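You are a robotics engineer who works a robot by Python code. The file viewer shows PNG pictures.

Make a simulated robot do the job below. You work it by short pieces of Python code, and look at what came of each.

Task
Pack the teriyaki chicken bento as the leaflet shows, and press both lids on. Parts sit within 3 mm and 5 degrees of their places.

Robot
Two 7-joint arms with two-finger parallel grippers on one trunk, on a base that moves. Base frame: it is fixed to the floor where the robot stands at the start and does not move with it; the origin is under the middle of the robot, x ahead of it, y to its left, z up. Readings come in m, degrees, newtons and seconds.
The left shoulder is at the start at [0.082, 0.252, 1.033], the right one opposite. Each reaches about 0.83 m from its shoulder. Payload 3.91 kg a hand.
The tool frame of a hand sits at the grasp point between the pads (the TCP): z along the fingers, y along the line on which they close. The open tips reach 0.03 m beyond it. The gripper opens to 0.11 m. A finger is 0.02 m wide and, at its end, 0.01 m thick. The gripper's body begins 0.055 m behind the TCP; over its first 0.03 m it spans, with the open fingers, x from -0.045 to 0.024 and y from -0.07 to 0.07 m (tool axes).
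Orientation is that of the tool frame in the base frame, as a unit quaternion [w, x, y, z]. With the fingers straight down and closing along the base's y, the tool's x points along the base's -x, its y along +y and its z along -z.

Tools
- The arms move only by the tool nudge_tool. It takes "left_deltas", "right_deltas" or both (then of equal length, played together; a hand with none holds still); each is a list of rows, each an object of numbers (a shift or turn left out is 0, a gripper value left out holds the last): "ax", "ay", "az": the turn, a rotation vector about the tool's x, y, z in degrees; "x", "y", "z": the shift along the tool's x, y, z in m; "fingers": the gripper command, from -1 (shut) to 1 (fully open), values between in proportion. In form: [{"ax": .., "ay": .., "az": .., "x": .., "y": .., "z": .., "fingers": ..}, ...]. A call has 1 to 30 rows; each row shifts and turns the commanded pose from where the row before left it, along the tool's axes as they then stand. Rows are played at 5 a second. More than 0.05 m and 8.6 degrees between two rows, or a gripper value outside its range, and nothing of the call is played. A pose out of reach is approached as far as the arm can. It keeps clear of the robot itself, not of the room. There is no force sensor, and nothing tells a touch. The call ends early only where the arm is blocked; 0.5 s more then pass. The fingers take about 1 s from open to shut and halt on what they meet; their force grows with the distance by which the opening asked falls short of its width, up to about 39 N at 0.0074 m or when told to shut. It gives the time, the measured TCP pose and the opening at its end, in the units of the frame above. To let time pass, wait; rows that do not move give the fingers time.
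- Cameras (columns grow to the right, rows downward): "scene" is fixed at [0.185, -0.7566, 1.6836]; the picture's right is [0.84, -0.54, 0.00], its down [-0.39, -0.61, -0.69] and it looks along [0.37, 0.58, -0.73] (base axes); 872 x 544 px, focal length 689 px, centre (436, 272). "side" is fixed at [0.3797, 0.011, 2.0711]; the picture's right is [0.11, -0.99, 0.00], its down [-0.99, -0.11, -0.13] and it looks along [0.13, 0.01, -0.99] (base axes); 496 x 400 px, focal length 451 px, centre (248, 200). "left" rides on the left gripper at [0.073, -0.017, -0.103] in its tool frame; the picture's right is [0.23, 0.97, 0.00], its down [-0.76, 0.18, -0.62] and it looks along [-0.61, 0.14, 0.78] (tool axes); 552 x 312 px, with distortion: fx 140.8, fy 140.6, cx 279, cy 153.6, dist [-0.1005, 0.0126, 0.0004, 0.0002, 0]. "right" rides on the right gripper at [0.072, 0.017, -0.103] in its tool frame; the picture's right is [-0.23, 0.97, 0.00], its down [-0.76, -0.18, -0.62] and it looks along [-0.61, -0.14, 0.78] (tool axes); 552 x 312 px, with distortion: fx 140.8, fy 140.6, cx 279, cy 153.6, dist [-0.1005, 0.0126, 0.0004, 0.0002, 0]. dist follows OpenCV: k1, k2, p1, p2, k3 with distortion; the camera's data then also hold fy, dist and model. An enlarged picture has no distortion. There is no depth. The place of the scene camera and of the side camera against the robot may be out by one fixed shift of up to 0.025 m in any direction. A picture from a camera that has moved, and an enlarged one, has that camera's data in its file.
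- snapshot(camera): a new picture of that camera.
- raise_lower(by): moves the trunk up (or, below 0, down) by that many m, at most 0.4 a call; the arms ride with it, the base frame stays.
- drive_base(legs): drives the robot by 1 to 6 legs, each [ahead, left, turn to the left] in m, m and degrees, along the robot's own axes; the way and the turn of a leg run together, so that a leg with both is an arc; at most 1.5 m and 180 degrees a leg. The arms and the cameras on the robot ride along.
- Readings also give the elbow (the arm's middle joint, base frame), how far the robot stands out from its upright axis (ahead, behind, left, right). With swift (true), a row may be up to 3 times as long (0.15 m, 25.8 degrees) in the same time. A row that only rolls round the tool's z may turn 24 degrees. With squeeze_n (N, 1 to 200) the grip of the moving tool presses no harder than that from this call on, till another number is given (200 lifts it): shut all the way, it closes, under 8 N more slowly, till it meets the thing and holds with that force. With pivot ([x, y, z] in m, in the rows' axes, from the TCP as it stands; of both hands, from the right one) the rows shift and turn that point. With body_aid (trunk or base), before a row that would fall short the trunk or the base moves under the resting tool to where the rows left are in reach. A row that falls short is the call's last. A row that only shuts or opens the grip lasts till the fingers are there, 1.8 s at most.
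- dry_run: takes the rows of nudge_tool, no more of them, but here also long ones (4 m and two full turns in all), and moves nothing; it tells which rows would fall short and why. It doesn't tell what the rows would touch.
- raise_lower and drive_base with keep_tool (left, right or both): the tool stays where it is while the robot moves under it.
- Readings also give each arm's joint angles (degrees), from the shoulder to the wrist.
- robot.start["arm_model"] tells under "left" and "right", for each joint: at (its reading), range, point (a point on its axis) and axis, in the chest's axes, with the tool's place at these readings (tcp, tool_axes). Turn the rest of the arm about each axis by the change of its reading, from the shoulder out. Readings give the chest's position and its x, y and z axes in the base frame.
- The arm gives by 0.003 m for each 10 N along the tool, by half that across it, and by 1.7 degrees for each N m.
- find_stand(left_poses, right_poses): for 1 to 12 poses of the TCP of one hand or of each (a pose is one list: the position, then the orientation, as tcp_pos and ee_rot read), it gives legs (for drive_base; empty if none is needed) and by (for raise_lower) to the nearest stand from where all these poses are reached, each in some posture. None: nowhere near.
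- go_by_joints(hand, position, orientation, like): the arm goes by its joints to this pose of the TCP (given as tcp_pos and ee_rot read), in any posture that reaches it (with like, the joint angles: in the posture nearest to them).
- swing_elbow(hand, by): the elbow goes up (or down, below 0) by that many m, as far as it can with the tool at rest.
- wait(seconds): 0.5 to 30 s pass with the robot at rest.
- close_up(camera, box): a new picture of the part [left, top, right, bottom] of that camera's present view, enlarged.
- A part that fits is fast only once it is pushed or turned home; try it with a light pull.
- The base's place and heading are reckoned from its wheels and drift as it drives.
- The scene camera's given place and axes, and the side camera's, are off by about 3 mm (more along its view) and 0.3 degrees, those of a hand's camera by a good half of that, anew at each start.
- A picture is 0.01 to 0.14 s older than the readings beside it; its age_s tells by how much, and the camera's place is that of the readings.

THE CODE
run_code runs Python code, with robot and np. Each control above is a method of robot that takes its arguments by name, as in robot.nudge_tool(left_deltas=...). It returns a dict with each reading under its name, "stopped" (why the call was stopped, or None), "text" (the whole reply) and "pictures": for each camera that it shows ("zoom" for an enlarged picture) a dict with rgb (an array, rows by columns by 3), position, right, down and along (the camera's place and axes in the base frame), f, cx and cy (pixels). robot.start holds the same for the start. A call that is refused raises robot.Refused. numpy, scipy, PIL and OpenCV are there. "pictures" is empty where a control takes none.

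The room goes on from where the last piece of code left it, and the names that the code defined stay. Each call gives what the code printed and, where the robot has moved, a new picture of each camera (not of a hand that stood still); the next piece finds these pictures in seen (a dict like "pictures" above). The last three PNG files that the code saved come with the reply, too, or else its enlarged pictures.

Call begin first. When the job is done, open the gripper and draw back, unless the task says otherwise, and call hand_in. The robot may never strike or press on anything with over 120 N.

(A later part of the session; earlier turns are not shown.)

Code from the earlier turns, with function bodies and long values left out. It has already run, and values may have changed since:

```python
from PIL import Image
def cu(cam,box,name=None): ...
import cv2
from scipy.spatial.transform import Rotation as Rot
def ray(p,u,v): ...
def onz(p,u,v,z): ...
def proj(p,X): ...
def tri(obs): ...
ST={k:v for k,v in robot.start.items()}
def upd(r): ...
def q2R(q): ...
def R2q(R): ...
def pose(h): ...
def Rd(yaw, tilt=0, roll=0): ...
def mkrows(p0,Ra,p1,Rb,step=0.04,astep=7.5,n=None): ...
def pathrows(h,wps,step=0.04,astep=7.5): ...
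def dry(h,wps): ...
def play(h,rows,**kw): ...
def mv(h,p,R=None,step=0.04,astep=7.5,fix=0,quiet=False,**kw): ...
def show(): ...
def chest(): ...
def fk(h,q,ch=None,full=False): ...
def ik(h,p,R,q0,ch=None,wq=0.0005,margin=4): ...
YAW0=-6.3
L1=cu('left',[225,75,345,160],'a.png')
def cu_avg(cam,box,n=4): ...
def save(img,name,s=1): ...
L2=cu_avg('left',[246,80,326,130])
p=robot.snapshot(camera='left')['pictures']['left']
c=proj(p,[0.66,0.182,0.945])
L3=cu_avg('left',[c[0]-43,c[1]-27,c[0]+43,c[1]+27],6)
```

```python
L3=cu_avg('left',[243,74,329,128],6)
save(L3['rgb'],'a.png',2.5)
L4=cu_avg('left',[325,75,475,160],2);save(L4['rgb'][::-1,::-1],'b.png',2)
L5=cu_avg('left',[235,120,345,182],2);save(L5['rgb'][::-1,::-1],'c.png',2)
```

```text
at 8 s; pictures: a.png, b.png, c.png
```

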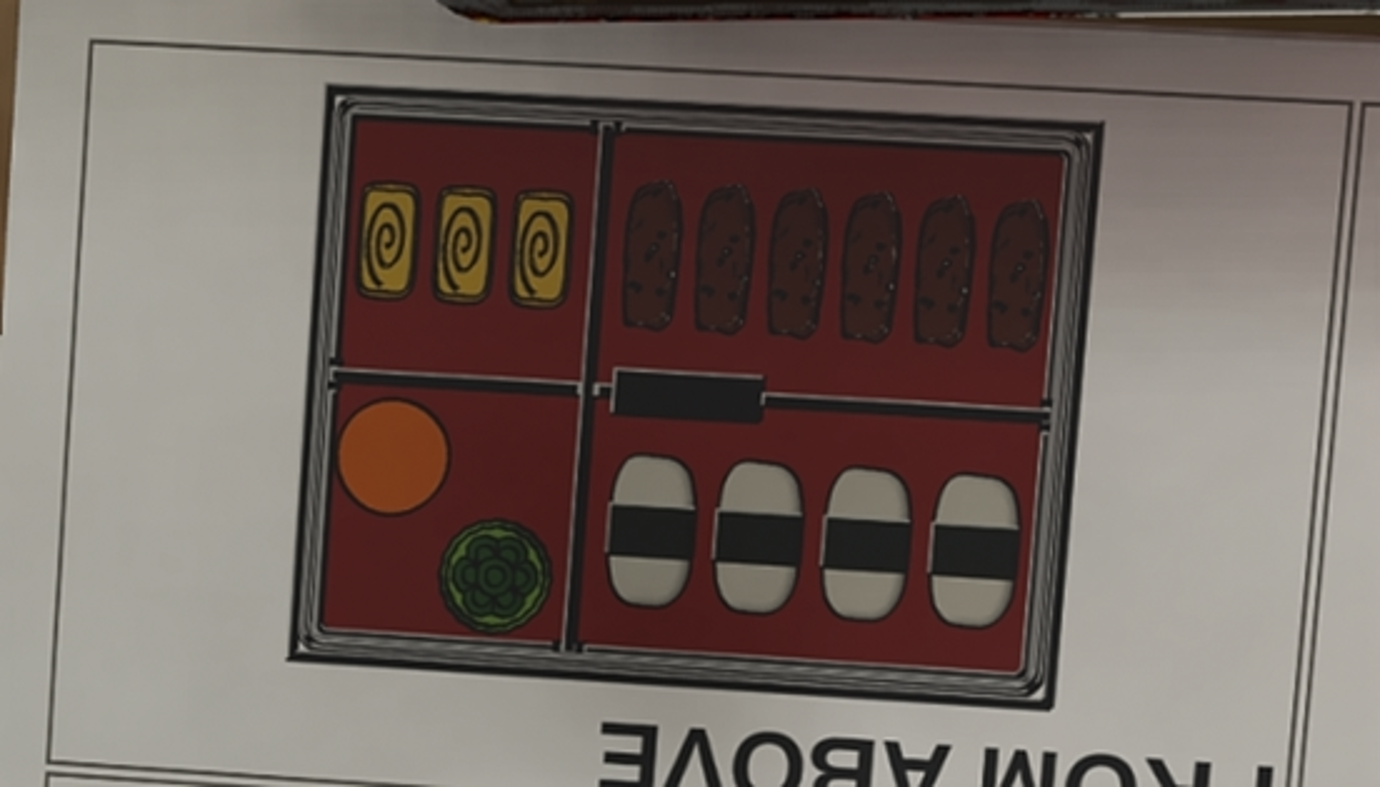

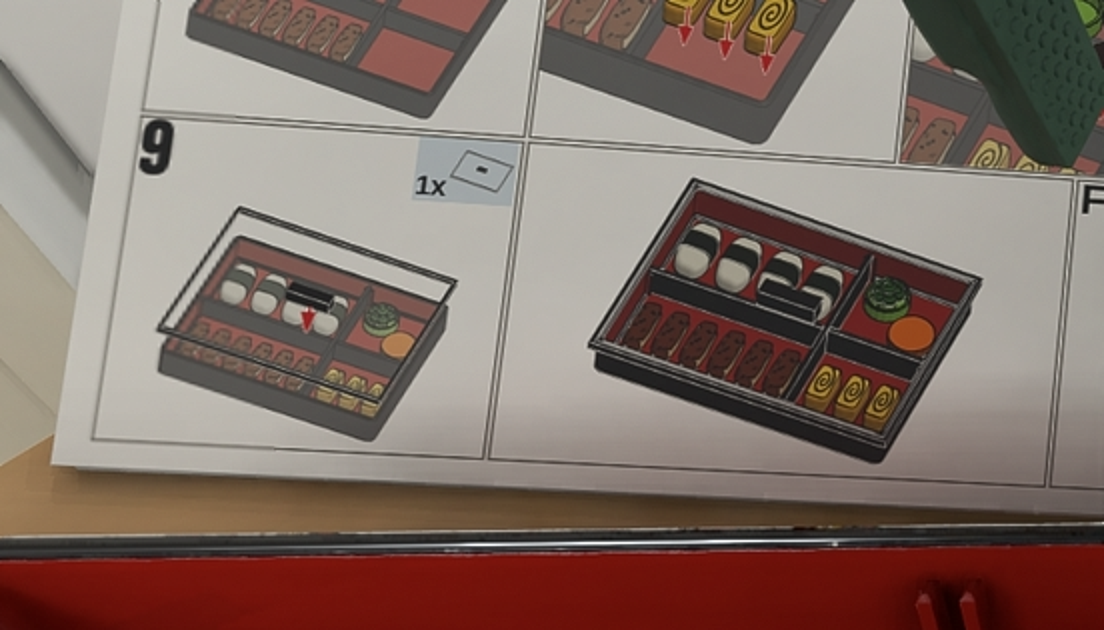

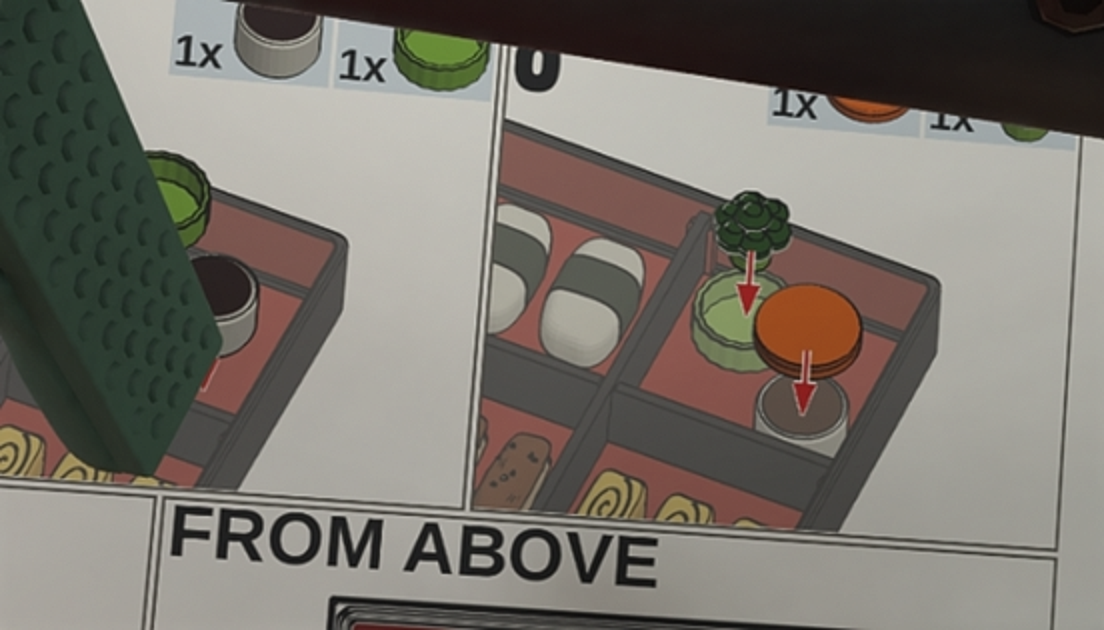

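```python
from scipy import ndimage as ndi
def edgefit(img,a,b,w=4,n=40,sign=0,frac=(0.1,0.9),sig=0.7):
    # subpixel line fit near the segment a-b ; sign: +1 brighter towards the left normal
    g=img.astype(float); g=g.mean(2) if g.ndim==3 else g
    a=np.array(a,float);b=np.array(b,float);t=(b-a)/np.linalg.norm(b-a);nn=np.array([t[1],-t[0]])
    s=np.arange(-w,w+.01,0.1);pts=[]
    for f in np.linspace(*frac,n):
        c=a+(b-a)*f;P=c+s[:,None]*nn
        v=ndi.map_coordinates(g,[P[:,1],P[:,0]],order=1);d=ndi.gaussian_filter1d(v,sig*10,order=1,mode='nearest')
        d=np.abs(d) if sign==0 else d*sign
        pts.append(c+s[np.argmax(d)]*nn)
    pts=np.array(pts);keep=np.ones(len(pts),bool)
    for it in range(4):
        m=pts[keep].mean(0);u=np.linalg.svd(pts[keep]-m)[2];res=(pts-m)@u[1]
        keep=np.abs(res)<max(0.15,2.5*np.median(np.abs(res)))
    return np.r_[u[1],-u[1]@m],res[keep].std()
def isect(l1,l2):
    x=np.cross(l1,l2);return x[:2]/x[2]
cs=(np.array([(326,84),(1105,121),(1054,711),(286,660)])+.5)/2.5-.5
ls=[edgefit(L3['rgb'],cs[i],cs[(i+1)%4],w=2.5,sign=1) for i in range(4)];print([l[1] for l in ls])
cs2=np.array([isect(ls[i-1][0],ls[i][0]) for i in range(4)]);print(cs,cs2)
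# leaflet plane from two views, for the aspect ratio
csb=(np.array([(292,20),(1166,92),(1067,757),(250,674)])+.5)/2.5-.5
W,H=0.295,0.218;sc=4000
dst=np.array([(W/2,H/2),(-W/2,H/2),(-W/2,-H/2),(W/2,-H/2)])*sc+[640,480]
Hm=cv2.getPerspectiveTransform(cs2.astype(np.float32),dst.astype(np.float32))
PLAN=cv2.warpPerspective(L3['rgb'],Hm,(1280,960),flags=cv2.INTER_CUBIC)
save(np.clip(PLAN*1.6,0,255).astype(np.uint8),'a.png')
# aspect from single view: rectangle
rs=np.array([ray(L3,*c)[1] for c in cs2])
lam=np.linalg.solve(np.c_[rs[1],-rs[2],rs[3]],rs[0]);X=np.array([rs[0],rs[1]*lam[0],rs[2]*lam[1],rs[3]*lam[2]])
e1=X[1]-X[0];e2=X[3]-X[0];print('aspect',np.linalg.norm(e1)/np.linalg.norm(e2),'angle',np.degrees(np.arccos(e1@e2/np.linalg.norm(e1)/np.linalg.norm(e2))))
mv('left',(0.50,0.25,1.10),Rd(YAW0,-10),step=0.03)
```

```text
[np.float64(0.10793040674830429), np.float64(0.038302391139923106), np.float64(0.04923642104789521), np.float64(0.04362667032437605)]
[[130.1  33.3]
 [441.7  48.1]
 [421.3 284.1]
 [114.1 263.7]] [[130.0828  33.2501]
 [441.3383  48.812 ]
 [420.9683 284.3263]
 [114.805  264.1847]]
aspect 1.3465228392871036 angle 89.97603507852082
left at [0.5008 0.2449 1.1015] err mm [ 0.8 -5.1  1.5] ang [-0.1 -0.3  0. ] open 0.11
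at 9 s; pictures: scene, left, side, a.png
```

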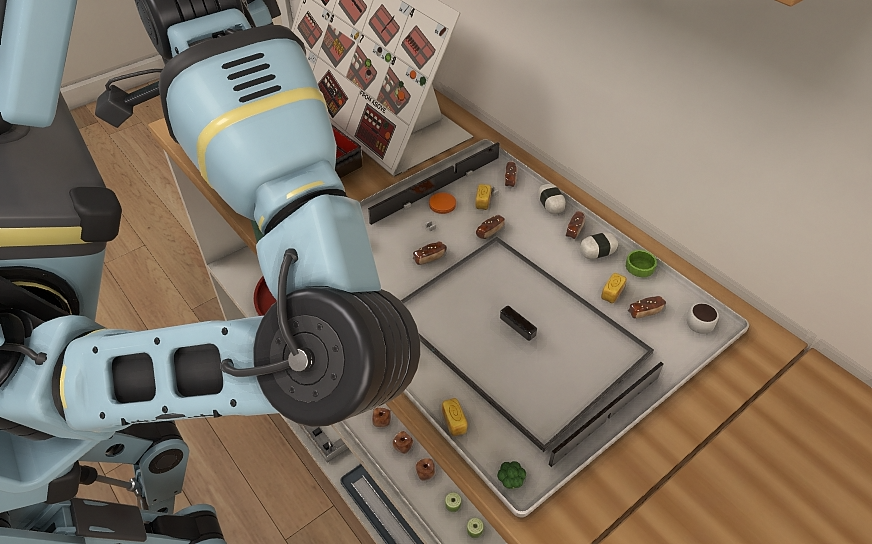

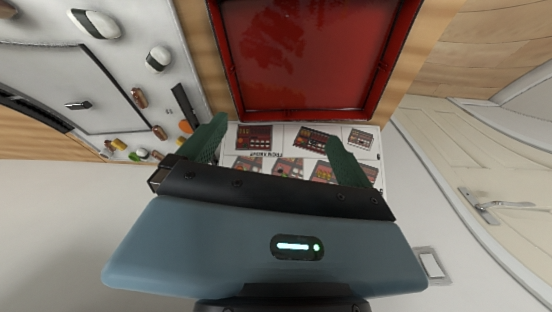

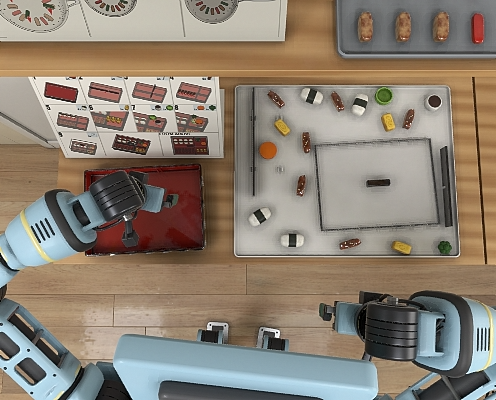

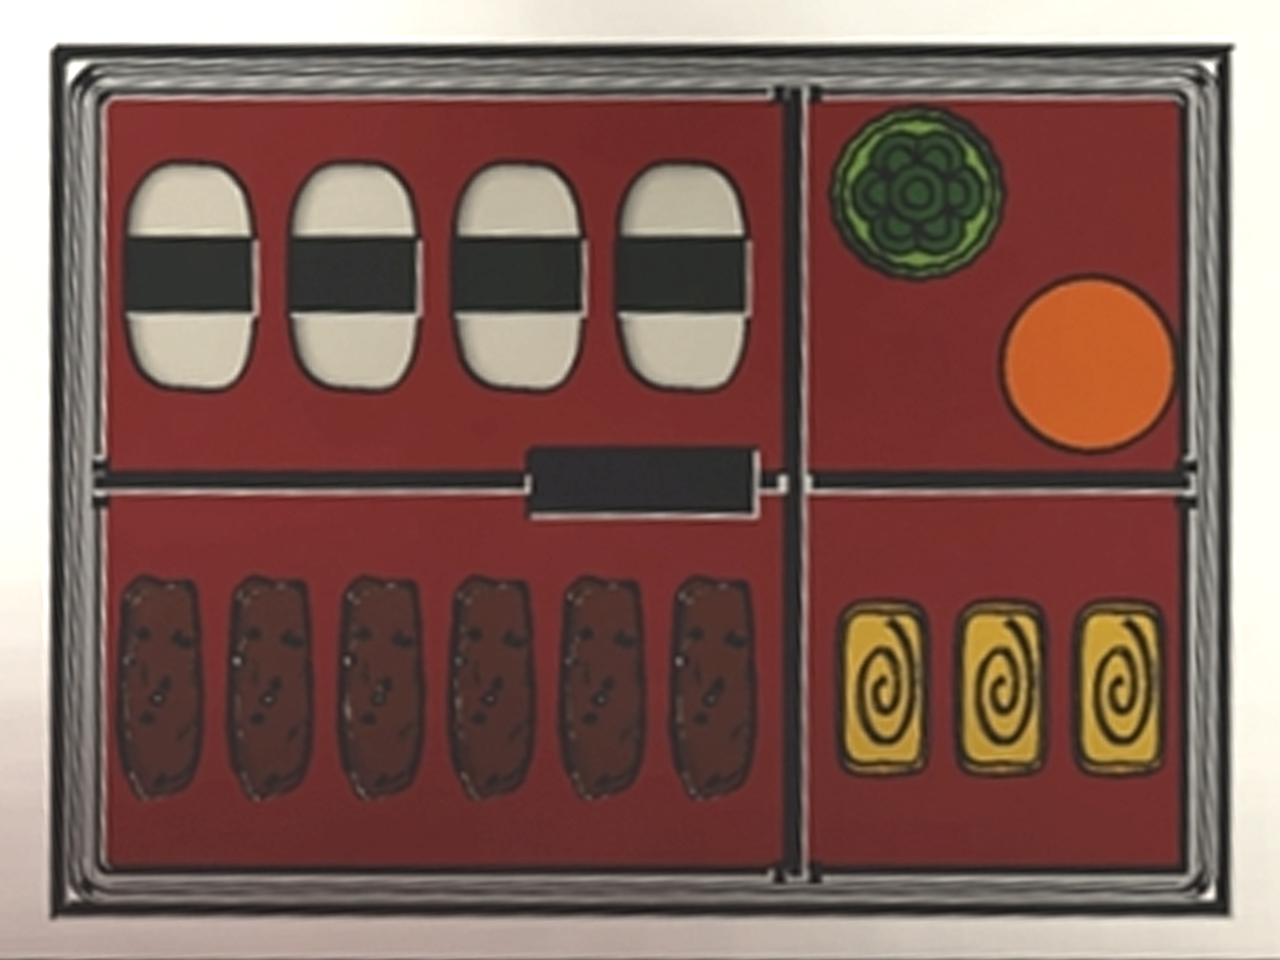

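```python
print(pose('left')[0],ST['chest position'])
upd(robot.wait(seconds=1));print(pose('left')[0],ST['chest position'])
play('left',[dict(x=0.0)]);print(pose('left')[0],ST['chest position'])
for i in range(3):
    mv('left',(0.50,0.25,1.10),Rd(YAW0,-10));print(ST['chest position'],ST['time_s'])
mv('left',(0.50,0.32,1.10),Rd(YAW0,0),step=0.03)
for i in range(2):
    upd(robot.wait(seconds=0.5));print(pose('left')[0],ST['chest position'])
play('left',[dict(x=0.0)]);print(pose('left')[0],ST['chest position'])
for i in range(2):
    mv('left',(0.50,0.32,1.10),Rd(YAW0,0));print(ST['chest position'],ST['time_s'])
```

```text
[0.5008 0.2449 1.1015] [0.0431, -0.0004, 1.1582]
[0.5009 0.2448 1.1014] [0.0429, -0.0004, 1.1583]
[0.5009 0.2448 1.1014] [0.0429, -0.0004, 1.1583]
left at [0.4987 0.2523 1.1008] err mm [-1.3  2.3  0.8] ang [0.  0.1 0. ] open 0.11
[0.0429, -0.0002, 1.1582] 11.0
left at [0.5025 0.2481 1.0996] err mm [ 2.5 -1.9 -0.4] ang [0. 0. 0.] open 0.11
[0.0429, -0.0005, 1.1582] 11.6
left at [0.498  0.2524 1.099 ] err mm [-2.   2.4 -1. ] ang [0. 0. 0.] open 0.11
[0.0428, -0.0002, 1.1583] 12.1
left at [0.5005 0.3211 1.0982] err mm [ 0.5  1.1 -1.8] ang [0.1 0.1 0.1] open 0.11
[0.4994 0.3228 1.1006] [0.0419, -0.0007, 1.1604]
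[0.4993 0.3227 1.1007] [0.0419, -0.0008, 1.1604]
[0.4993 0.3226 1.1008] [0.0419, -0.0008, 1.1604]
left at [0.5018 0.3182 1.0983] err mm [ 1.8 -1.8 -1.7] ang [0. 0. 0.] open 0.11
[0.042, -0.0009, 1.1604] 15.0
left at [0.4991 0.3203 1.101 ] err mm [-0.9  0.3  1. ] ang [0. 0. 0.] open 0.11
[0.0419, -0.0008, 1.1604] 15.6
at 16 s; pictures: scene, left, side
```

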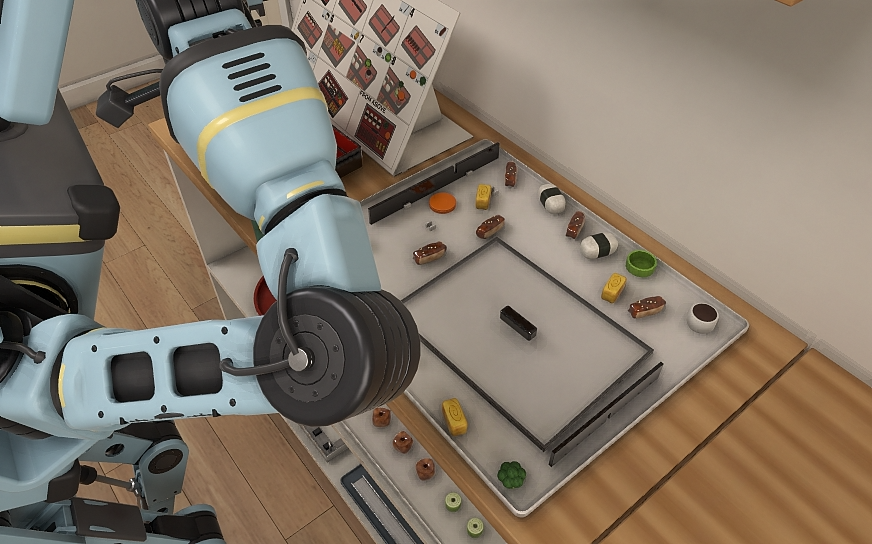

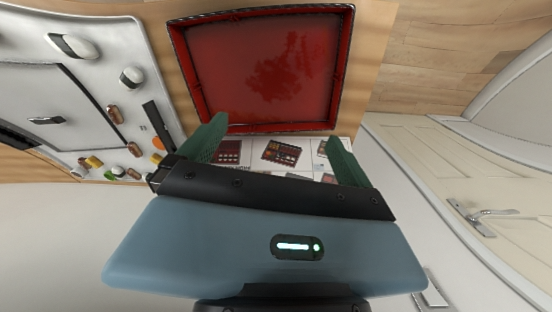

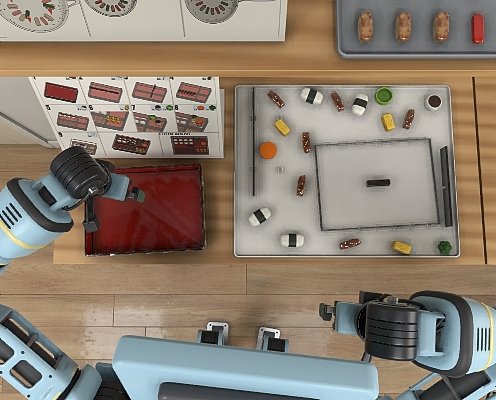

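```python
CMD={h:list(pose(h)) for h in('left','right')}
LOG={'left':[],'right':[]}
def applyrows(h,rows):
    p,R=CMD[h]
    for w in rows:
        p=p+R.apply([w.get('x',0),w.get('y',0),w.get('z',0)]);R=R*Rot.from_rotvec(np.radians([w.get('ax',0),w.get('ay',0),w.get('az',0)]))
    CMD[h]=[p,R]
def ol(h,p,R=None,step=0.04,astep=7.5,n=None):
    R=CMD[h][1] if R is None else R
    rows=mkrows(CMD[h][0],CMD[h][1],np.array(p,float),R,step,astep,n)
    r=play(h,rows);applyrows(h,rows);pp,RR=pose(h)
    return (pp-CMD[h][0])*1000,np.degrees((RR*CMD[h][1].inv()).as_rotvec())
c0=CMD['left'][0].copy();ims=[]
for i,d in enumerate([(0.004,0,0),(0,0.004,0),(-0.004,0,0),(0,0,0.004),(0,-0.03,0),(0,0.03,0),(0,0,0.03),(-0.03,0,0),(0,-0.08,0)]):
    e,a=ol('left',c0+d);e,a=ol('left',c0);
    p=cu('left',[240,60,332,112]);ims.append(p['rgb'])
    g0=cv2.cvtColor(ims[0],cv2.COLOR_RGB2GRAY).astype(np.float32);g1=cv2.cvtColor(ims[-1],cv2.COLOR_RGB2GRAY).astype(np.float32)
    p2=cu('left',[235,125,327,177]);g1=cv2.cvtColor(p2['rgb'],cv2.COLOR_RGB2GRAY).astype(np.float32)[20:200,60:500]
    if i==0:G0=g1
    print(np.round(e,1),np.round(a,2),np.round((fk('left',ST['left_joint angles'])[0]-c0)*1000,1),'px',np.round(cv2.phaseCorrelate(G0,g1)[0],2),'cam',np.round((p2['position']-pose('left')[0])*1000,1))
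save(p2['rgb'],'a.png')
```

```text
[ 1.7 -0.3 -0.1] [0. 0. 0.] [ 0.7 -0.3 -0.2] px [0. 0.] cam [-75.4  -8.3 102.7]
[ 1.7 -0.2  1.2] [0. 0. 0.] [ 1.8 -1.2  0.6] px [ 1.95 -3.23] cam [-73.9  -8.5 103.2]
[ 0.5 -0.5  0.3] [0. 0. 0.] [ 0.4 -1.8 -0.3] px [3.38 0.47] cam [-73.2  -8.7 102.2]
[ 0.1 -1.  -0.2] [0. 0. 0.] [ 0.3 -1.9 -1.6] px [3.23 1.04] cam [-74.7  -8.7 102.8]
[ 1.  -0.8 -2.3] [0. 0. 0.] [ 0.8 -0.7 -0.4] px [3.64 1.95] cam [-74.8  -8.2 103.6]
[ 0.  -1.8 -1.1] [0. 0. 0.] [-0.3 -1.3 -2.6] px [4.94 2.1 ] cam [-75.   -6.9 102. ]
[ 0.9 -1.6  0.5] [0. 0. 0.] [-0.7 -1.1 -1.3] px [3.72 1.35] cam [-74.3  -9.1 102.4]
[-0.7 -1.  -0.4] [ 0.01  0.11 -0.  ] [-1.9 -2.  -1.8] px [4.5  4.61] cam [-73.7  -8.7 103.1]
[ 1.4 -0.7  0.5] [0. 0. 0.] [ 1.8 -1.   0.1] px [ 4.85 -1.45] cam [-74.6  -9.3 102.3]
at 28 s; pictures: scene, side, a.png
```

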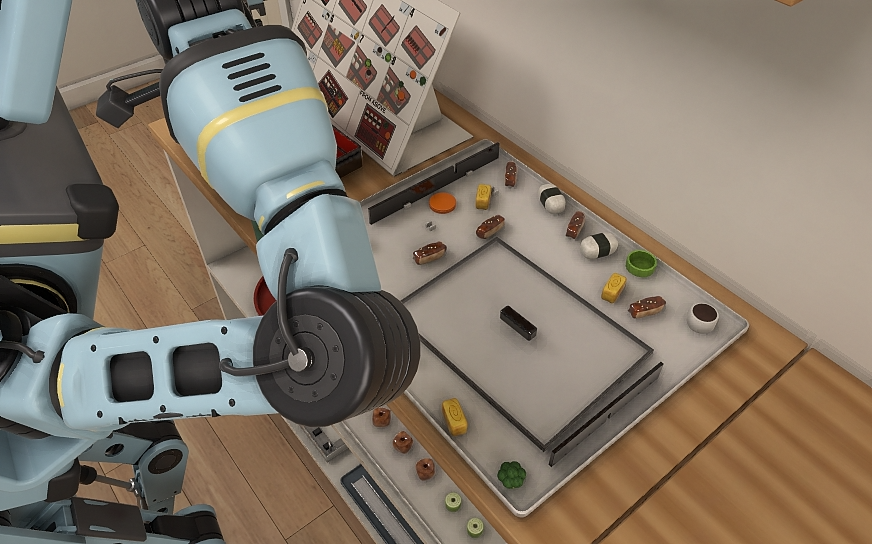

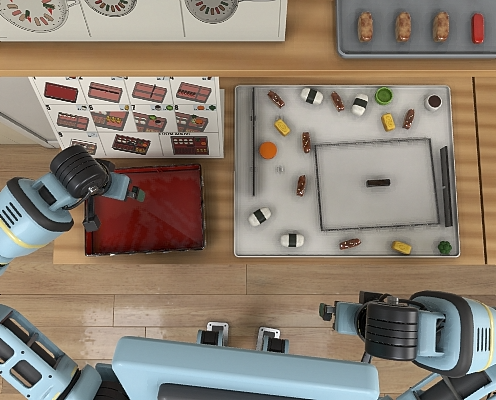

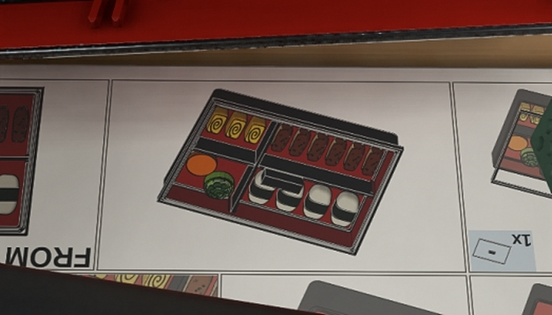

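```python
def campose_est(h,p): # TCP position implied by a picture's camera position
    return np.array(p['position'])-CMD[h][1].apply(MOUNT[h])
MOUNT={'left':np.array([0.073,-0.017,-0.103]),'right':np.array([0.072,0.017,-0.103])}
def resync(h):
    CMD[h]=list(pose(h))
def go(h,p=None,R=None,step=0.04,astep=7.5,n=None,quiet=False,fingers=None,**kw):
    R=CMD[h][1] if R is None else R
    p=CMD[h][0] if p is None else np.array(p,float)
    rows=mkrows(CMD[h][0],CMD[h][1],p,R,step,astep,n)
    if fingers is not None: rows[0]['fingers']=fingers
    r=play(h,rows,**kw);applyrows(h,rows);pp,RR=pose(h)
    e=(pp-CMD[h][0])*1000;a=np.degrees((RR*CMD[h][1].inv()).as_rotvec())
    bad=bool(r.get('stopped')) or np.abs(e).max()>4 or np.abs(a).max()>1.5
    if not quiet or bad: print(h,'at',pp,'err',np.round(e,1),'ang',np.round(a,1),'open',ST[h+'_opening'],'q',np.round(ST[h+'_joint angles']).astype(int))
    if bad: print('!!',r['text'][:400])
    return not bad
def dryc(h,wps):
    p,R=CMD[h];rows=[]
    for w in wps:
        rows+=mkrows(p,R,np.array(w[0],float),w[1],0.15,30);p,R=np.array(w[0],float),w[1]
    t=robot.dry_run(**{h+'_deltas':rows[:30]})['text'];print(t);return t.startswith('every')
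dryc('left',[((0.25,0.52,1.08),Rd(0))])
dryc('right',[((0.25,-0.30,1.05),Rd(0)),((0.18,-0.42,0.80),Rd(0))])
for P in [(0.18,-0.42,0.80),(0.15,-0.40,0.70),(0.2,-0.35,0.7)]:
    q,e,a=ik('right',np.array(P),Rd(0),ST['right_joint angles']);print(np.round(q),e,a,fk('right',q,full=True)[2][3])
```

```text
every row is in reach
right hand would fall short: row 2, 3, 4 (row 2: joint 4 at its end (1 is at the shoulder); short by 0.072 m and 0.0 degrees; another posture of the arm reaches the last pose; with body_aid the robot looks for a place from which the rows are in reach)
[ 112.  111. -130.  140.   57.  -63.   36.] 0.008021622681954629 1.7756810991333147 [-0.0396 -0.5705  1.1403]
[  77.   90. -123.  132.   27.  -46.   71.] 3.161829508866361e-08 1.703349186552199e-05 [ 0.0703 -0.5844  1.1243]
[  76.   79. -115.  132.   33.  -55.   74.] 1.5330798867475597e-07 2.547050352159461e-05 [ 0.1206 -0.5735  1.0875]
at 28 s; pictures: scene, side
```

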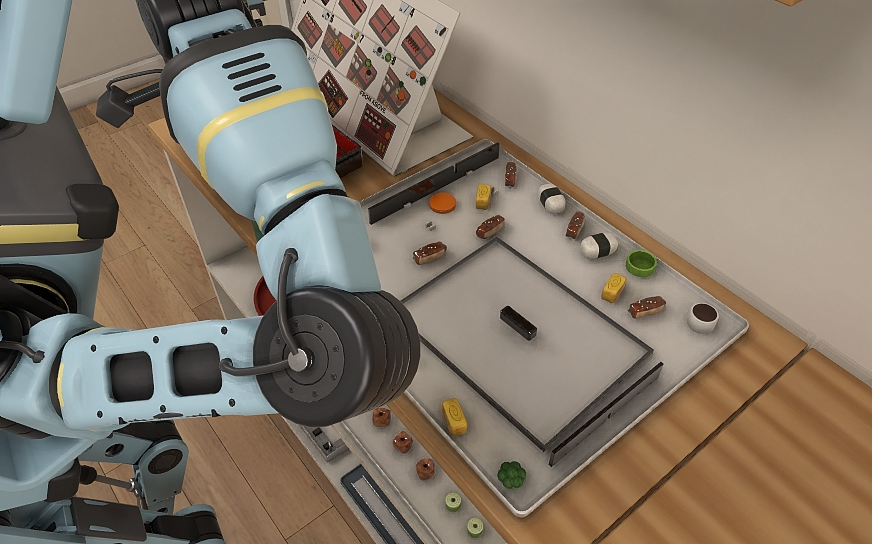

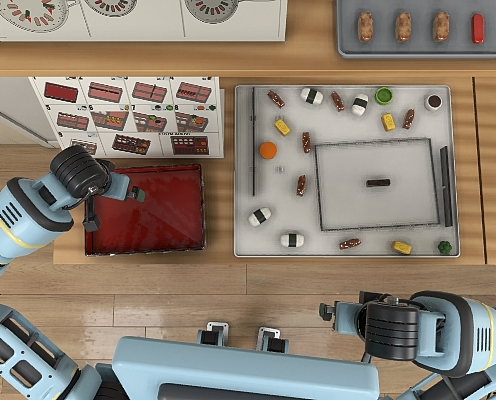

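```python
go('left',(0.25,0.52,1.08),Rd(0))
if dryc('right',[((0.33,-0.30,1.10),Rd(0)),((0.33,-0.50,1.05),Rd(0)),((0.25,-0.58,0.97),Rd(0)),((0.2,-0.58,0.85),Rd(0))]):
    for P in [(0.33,-0.30,1.10),(0.33,-0.50,1.05),(0.25,-0.58,0.97),(0.2,-0.58,0.85)]:
        if not go('right',P,Rd(0)):break
show()
```

```text
left at [0.2503 0.5194 1.082 ] err [ 0.3 -0.6  2. ] ang [ 0.  0. -0.] open 0.11 q [ 131  110  -78  125  -78  115 -162]
every row is in reach
right at [ 0.3314 -0.2969  1.0997] err [ 1.4  3.1 -0.3] ang [0.1 0.1 0.1] open 0.11 q [ 130   71  -77  134  113 -106   67]
right at [ 0.332  -0.4974  1.0497] err [ 2.   2.6 -0.3] ang [0.1 0.1 0.1] open 0.11 q [ 119   97  -77  119   98 -105   23]
right at [ 0.2528 -0.5762  0.9719] err [2.8 3.8 1.9] ang [0.1 0.  0.1] open 0.11 q [121 116 -91 119  90 -94   4]
right at [ 0.199  -0.5779  0.8509] err [-1.   2.1  0.9] ang [0.  0.  0.1] open 0.11 q [ 117  122 -111  120   79  -73    0]
left_tcp_pos [0.2501, 0.5192, 1.082]
left_ee_rot [0.0, -0.001, 1.0, 0.0]
left_opening 0.11
left_joint angles [127.4, 109.5, -73.9, 124.8, -77.1, 114.3, -162.4]
left_elbow [-0.0229, 0.5768, 1.1392]
right_tcp_pos [0.199, -0.5779, 0.8509]
right_ee_rot [0.0, -0.001, 1.0, 0.0]
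right_opening 0.11
right_joint angles [117.0, 122.4, -110.8, 120.5, 79.1, -73.4, -0.3]
right_elbow [-0.0941, -0.5489, 1.1345]
trunk travel left (down, up) [-0.414, 0.1]
robot x, y, heading [0.0021, 0.0029, 0.1]
stands out [0.304, 0.287, 0.639, 0.648]
chest position [0.0432, 0.0007, 1.1556]
at 36 s; pictures: scene, right, left, side
```

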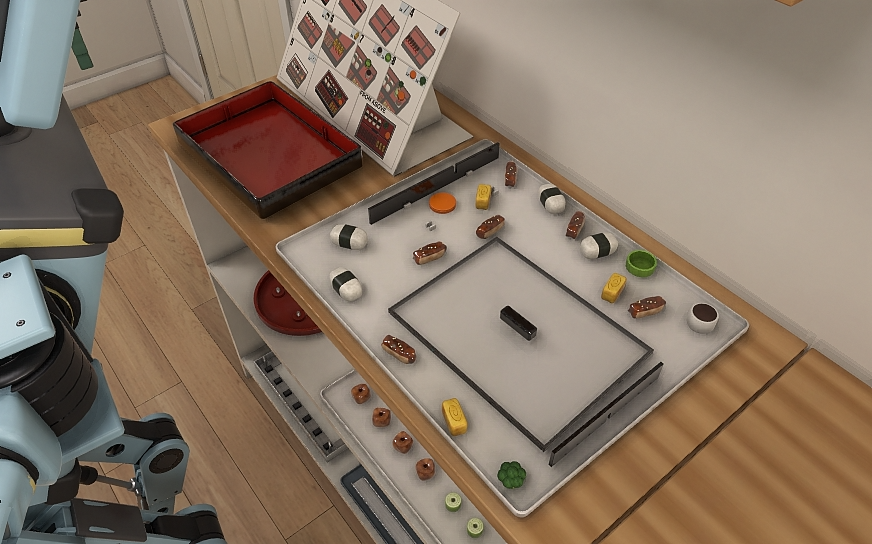

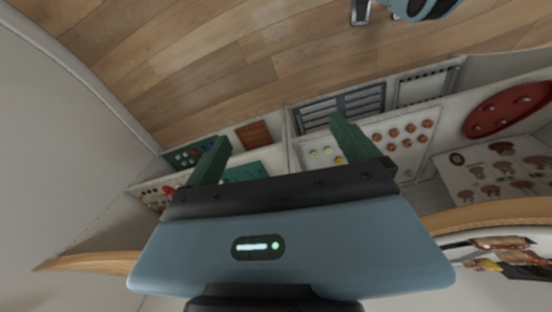

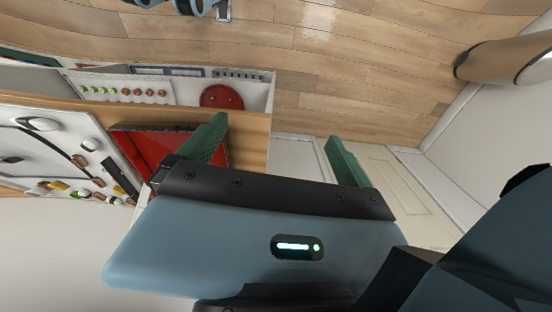

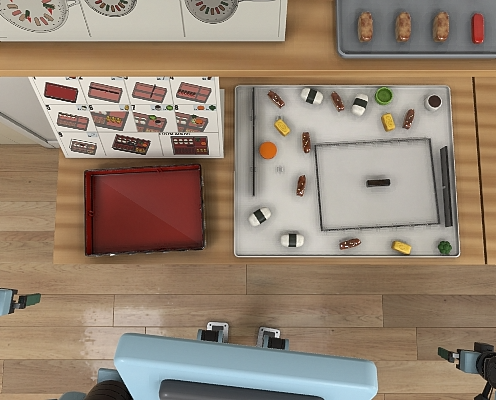

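```python
SC0=robot.snapshot(camera='scene')['pictures']['scene'];SD0=robot.snapshot(camera='side')['pictures']['side']
Bsc=cu_avg('scene',[160,75,380,220],3);save(Bsc['rgb'],'a.png',1.5)
Bsd=cu_avg('side',[75,152,217,266],3);save(Bsd['rgb'],'b.png',2.4)
Dsc=cu_avg('scene',[360,135,520,240],3);save(Dsc['rgb'],'c.png',1.5)
```

```text
at 36 s; pictures: a.png, b.png, c.png
```

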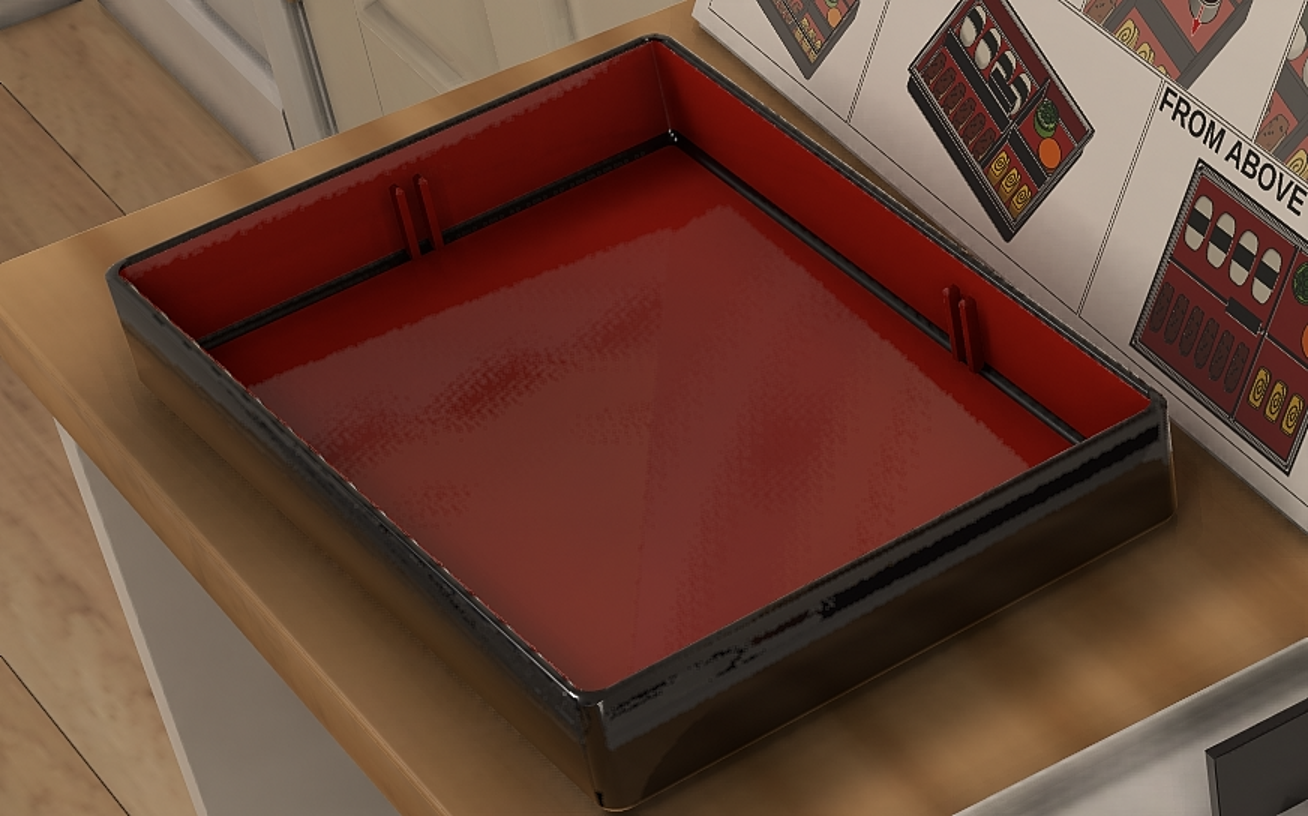

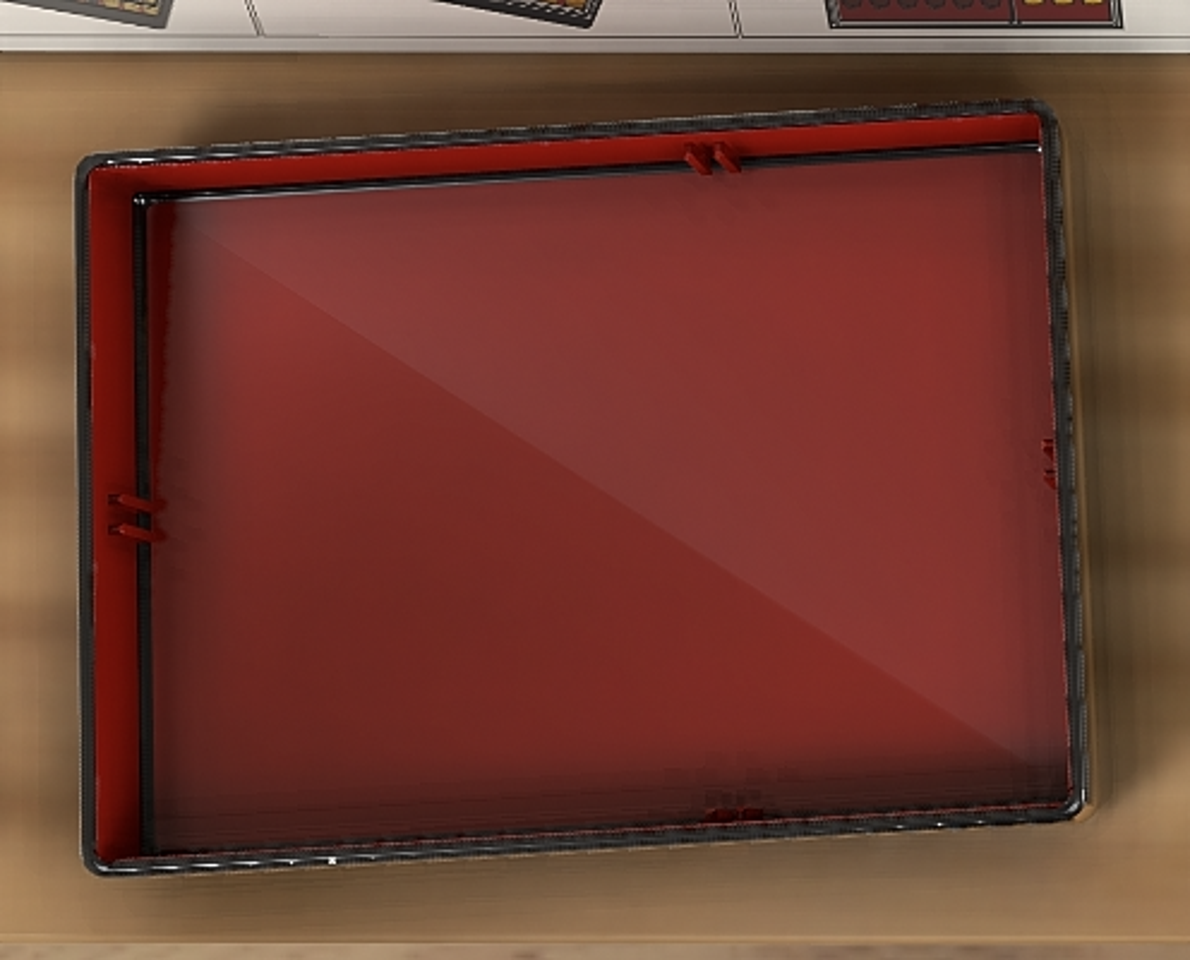

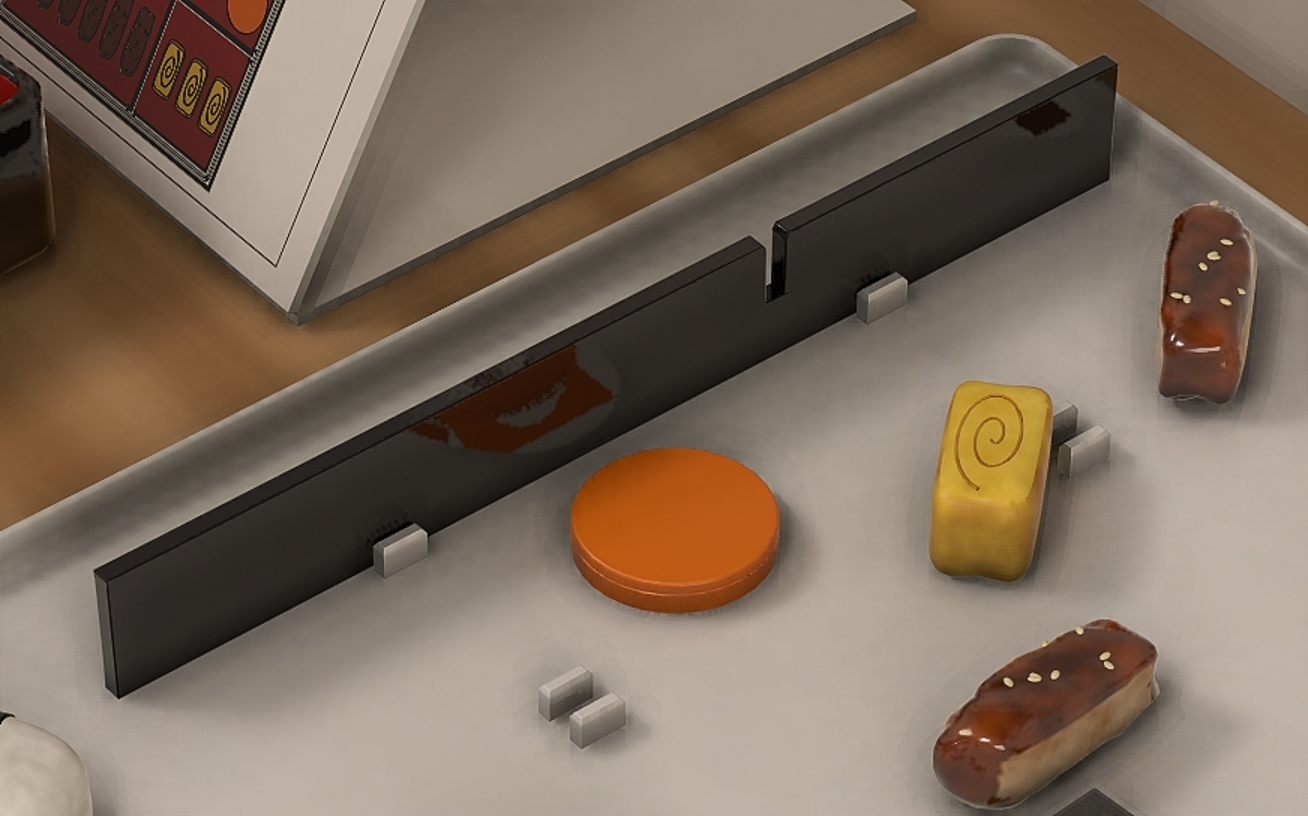

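```python
Esc=cu_avg('scene',[485,350,685,495],3);save(Esc['rgb'],'a.png',1.5)
Fsc=cu_avg('scene',[560,215,740,340],3);save(Fsc['rgb'],'b.png',1.5)
Gsd=cu_avg('side',[305,128,465,260],3);save(Gsd['rgb'],'c.png',2.4)
```

```text
at 36 s; pictures: a.png, b.png, c.png
```

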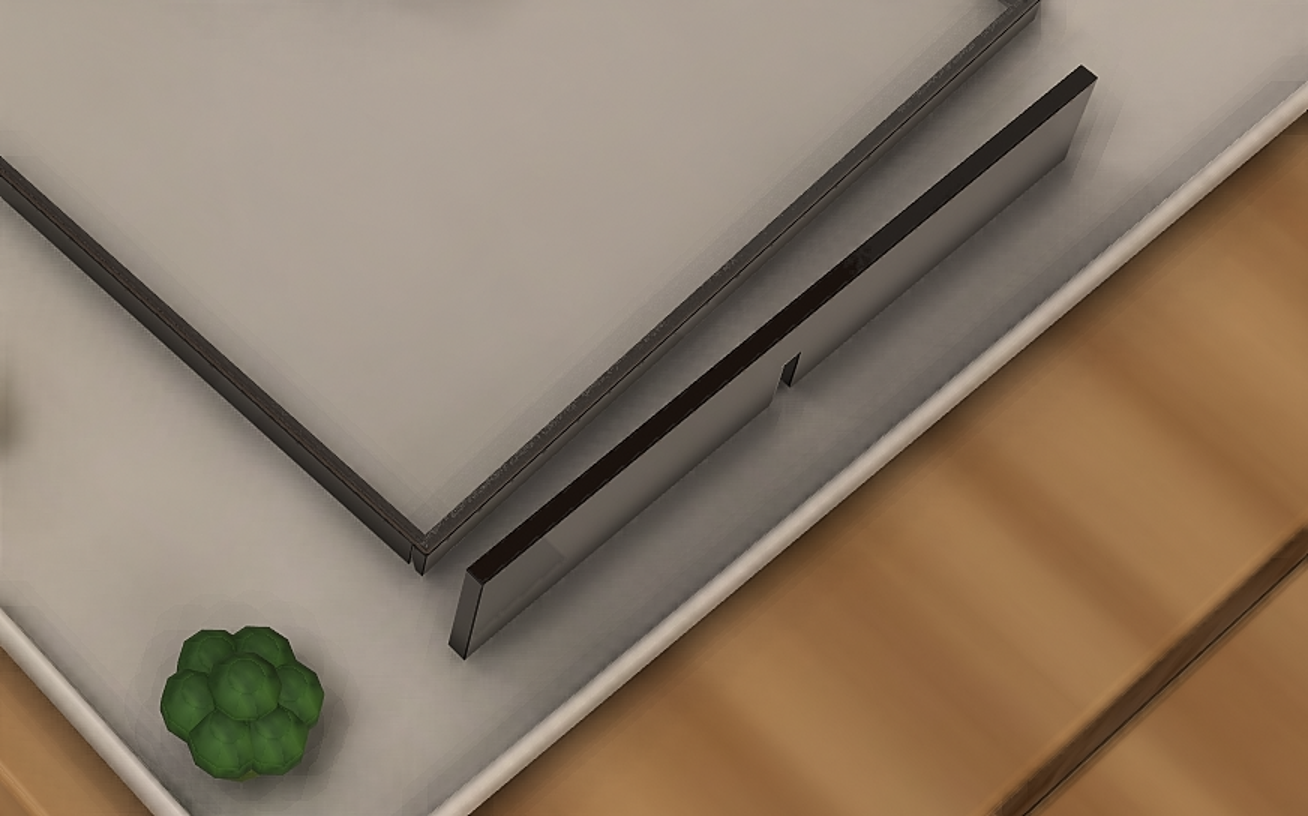

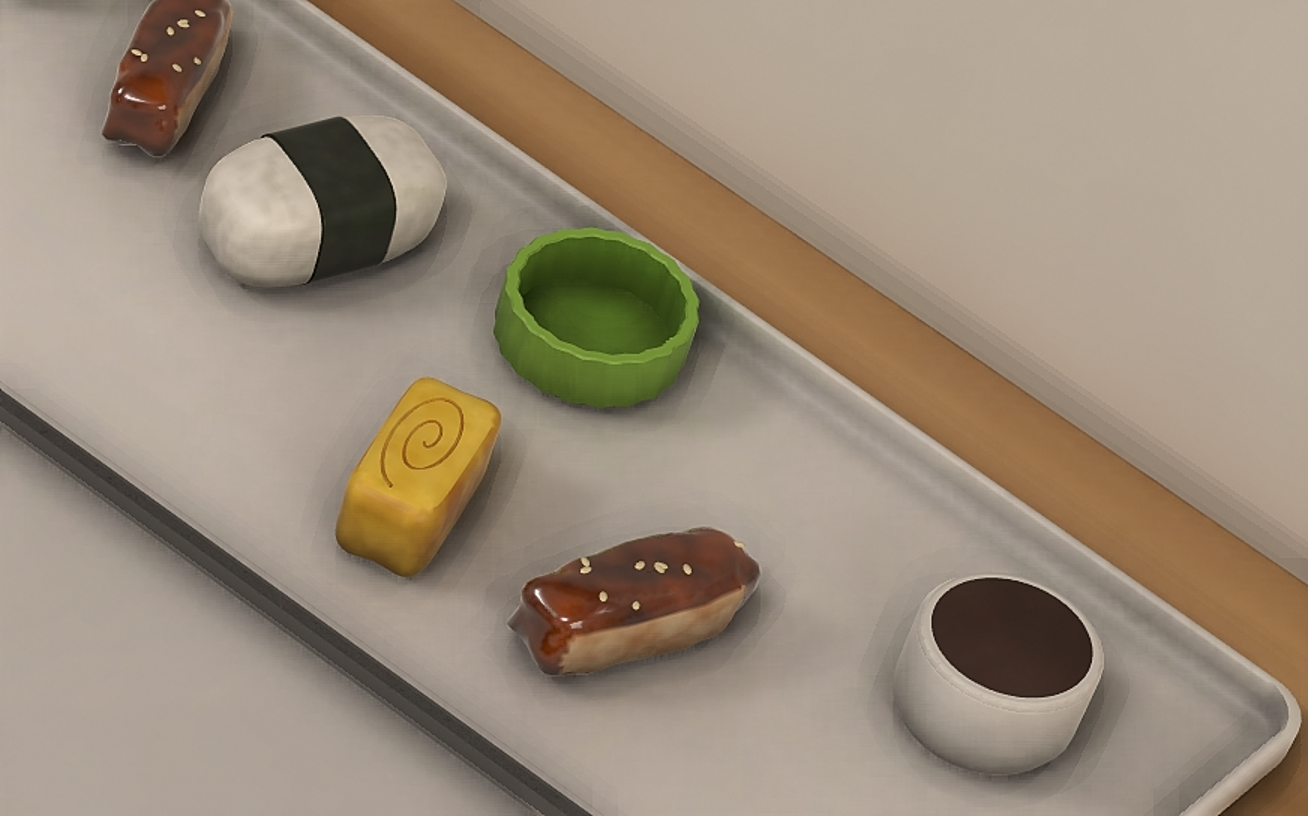

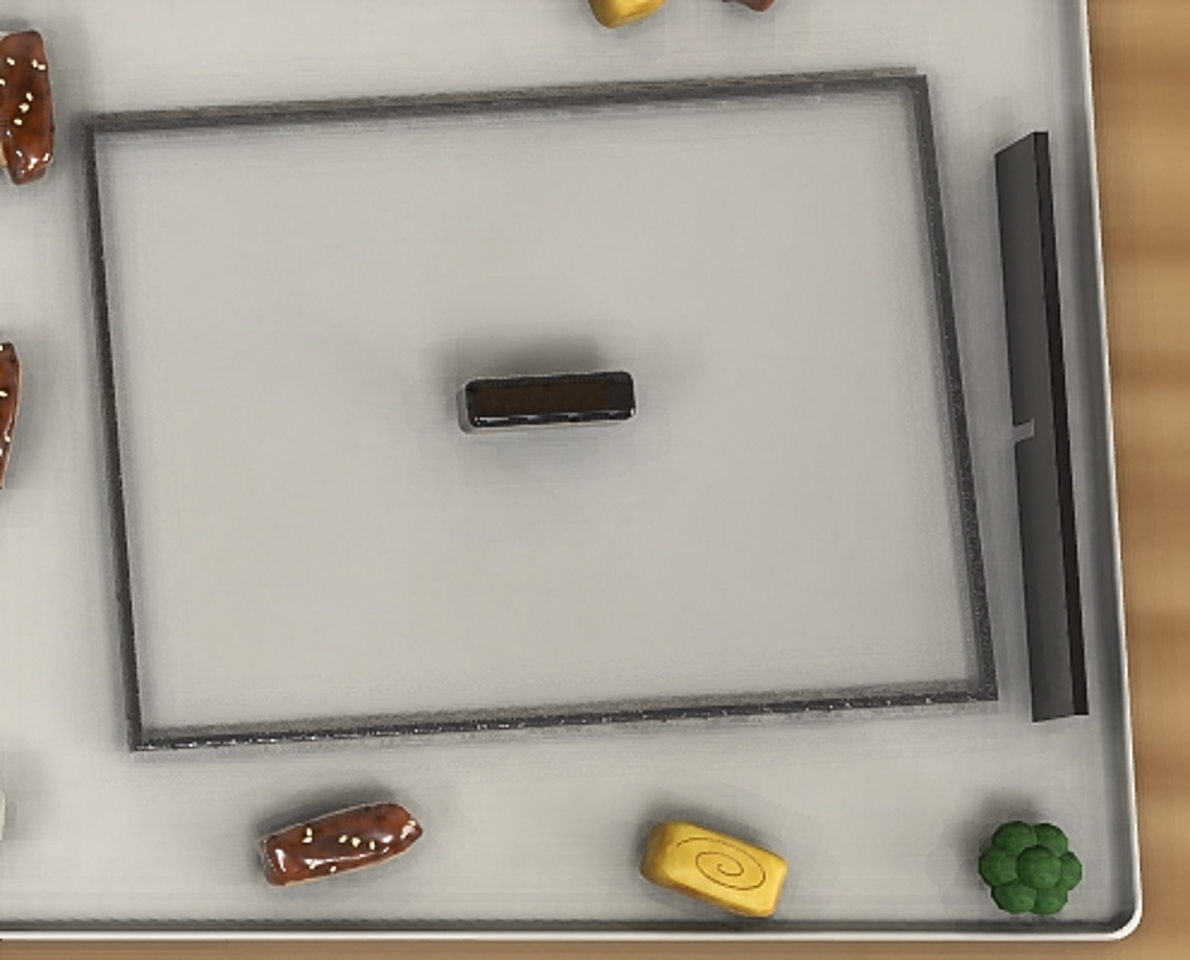

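```python
def U(p,u,v,s): return (p,(u+.5)/s-.5,(v+.5)/s-.5)
bc=[tri([U(Bsc,*a,1.5),U(Bsd,*b,2.4)]) for a,b in [((657,41),(88,170)),((1154,401),(1039,112)),((585,694),(1072,805)),((117,272),(97,860))]]
for b in bc:print('box',b)
B=np.array([b[0] for b in bc]);print([np.linalg.norm(B[i]-B[i-1]) for i in range(4)],B.mean(0))
sd=[tri([U(Esc,*a,1.5),U(Gsd,*b,2.4)]) for a,b in [((1081,66),(1033,132)),((1097,78),(1047,132)),((468,570),(1073,715)),((484,584),(1088,714)),((449,645),(1033,721)),((427,551),(997,698))]]
for b in sd:print('short',b)
print(np.linalg.norm(sd[0][0]-sd[2][0]))
go('right',(0.2,-0.58,0.95),Rd(90))
```

```text
box (array([0.5585, 0.4467, 0.9422]), [0.0031, 0.0031])
box (array([0.6064, 0.1614, 0.945 ]), [0.0019, 0.0019])
box (array([0.3999, 0.1256, 0.9452]), [0.0022, 0.0022])
box (array([0.3526, 0.4112, 0.9424]), [0.0029, 0.0029])
[np.float64(0.20888174027818174), np.float64(0.2892761829573719), np.float64(0.20963617669069903), np.float64(0.28955767254771997)] [0.4793 0.2862 0.9437]
short (array([ 0.7259, -0.4626,  0.937 ]), [0.0003, 0.0003])
short (array([ 0.7263, -0.4673,  0.9375]), [0.0002, 0.0002])
short (array([ 0.5205, -0.4872,  0.9375]), [0.0006, 0.0006])
short (array([ 0.5212, -0.4919,  0.9383]), [0.0004, 0.0004])
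short (array([ 0.5206, -0.4873,  0.9048]), [0.0003, 0.0003])
short (array([ 0.5264, -0.4704,  0.9142]), [0.0006, 0.0006])
0.2068408746136657
right at [ 0.2011 -0.5785  0.9504] err [1.1 1.5 0.4] ang [ 0.2 -0.2  0.2] open 0.11 q [115 125 -92 124  89 -88 -92]
at 39 s; pictures: scene, right, side
```

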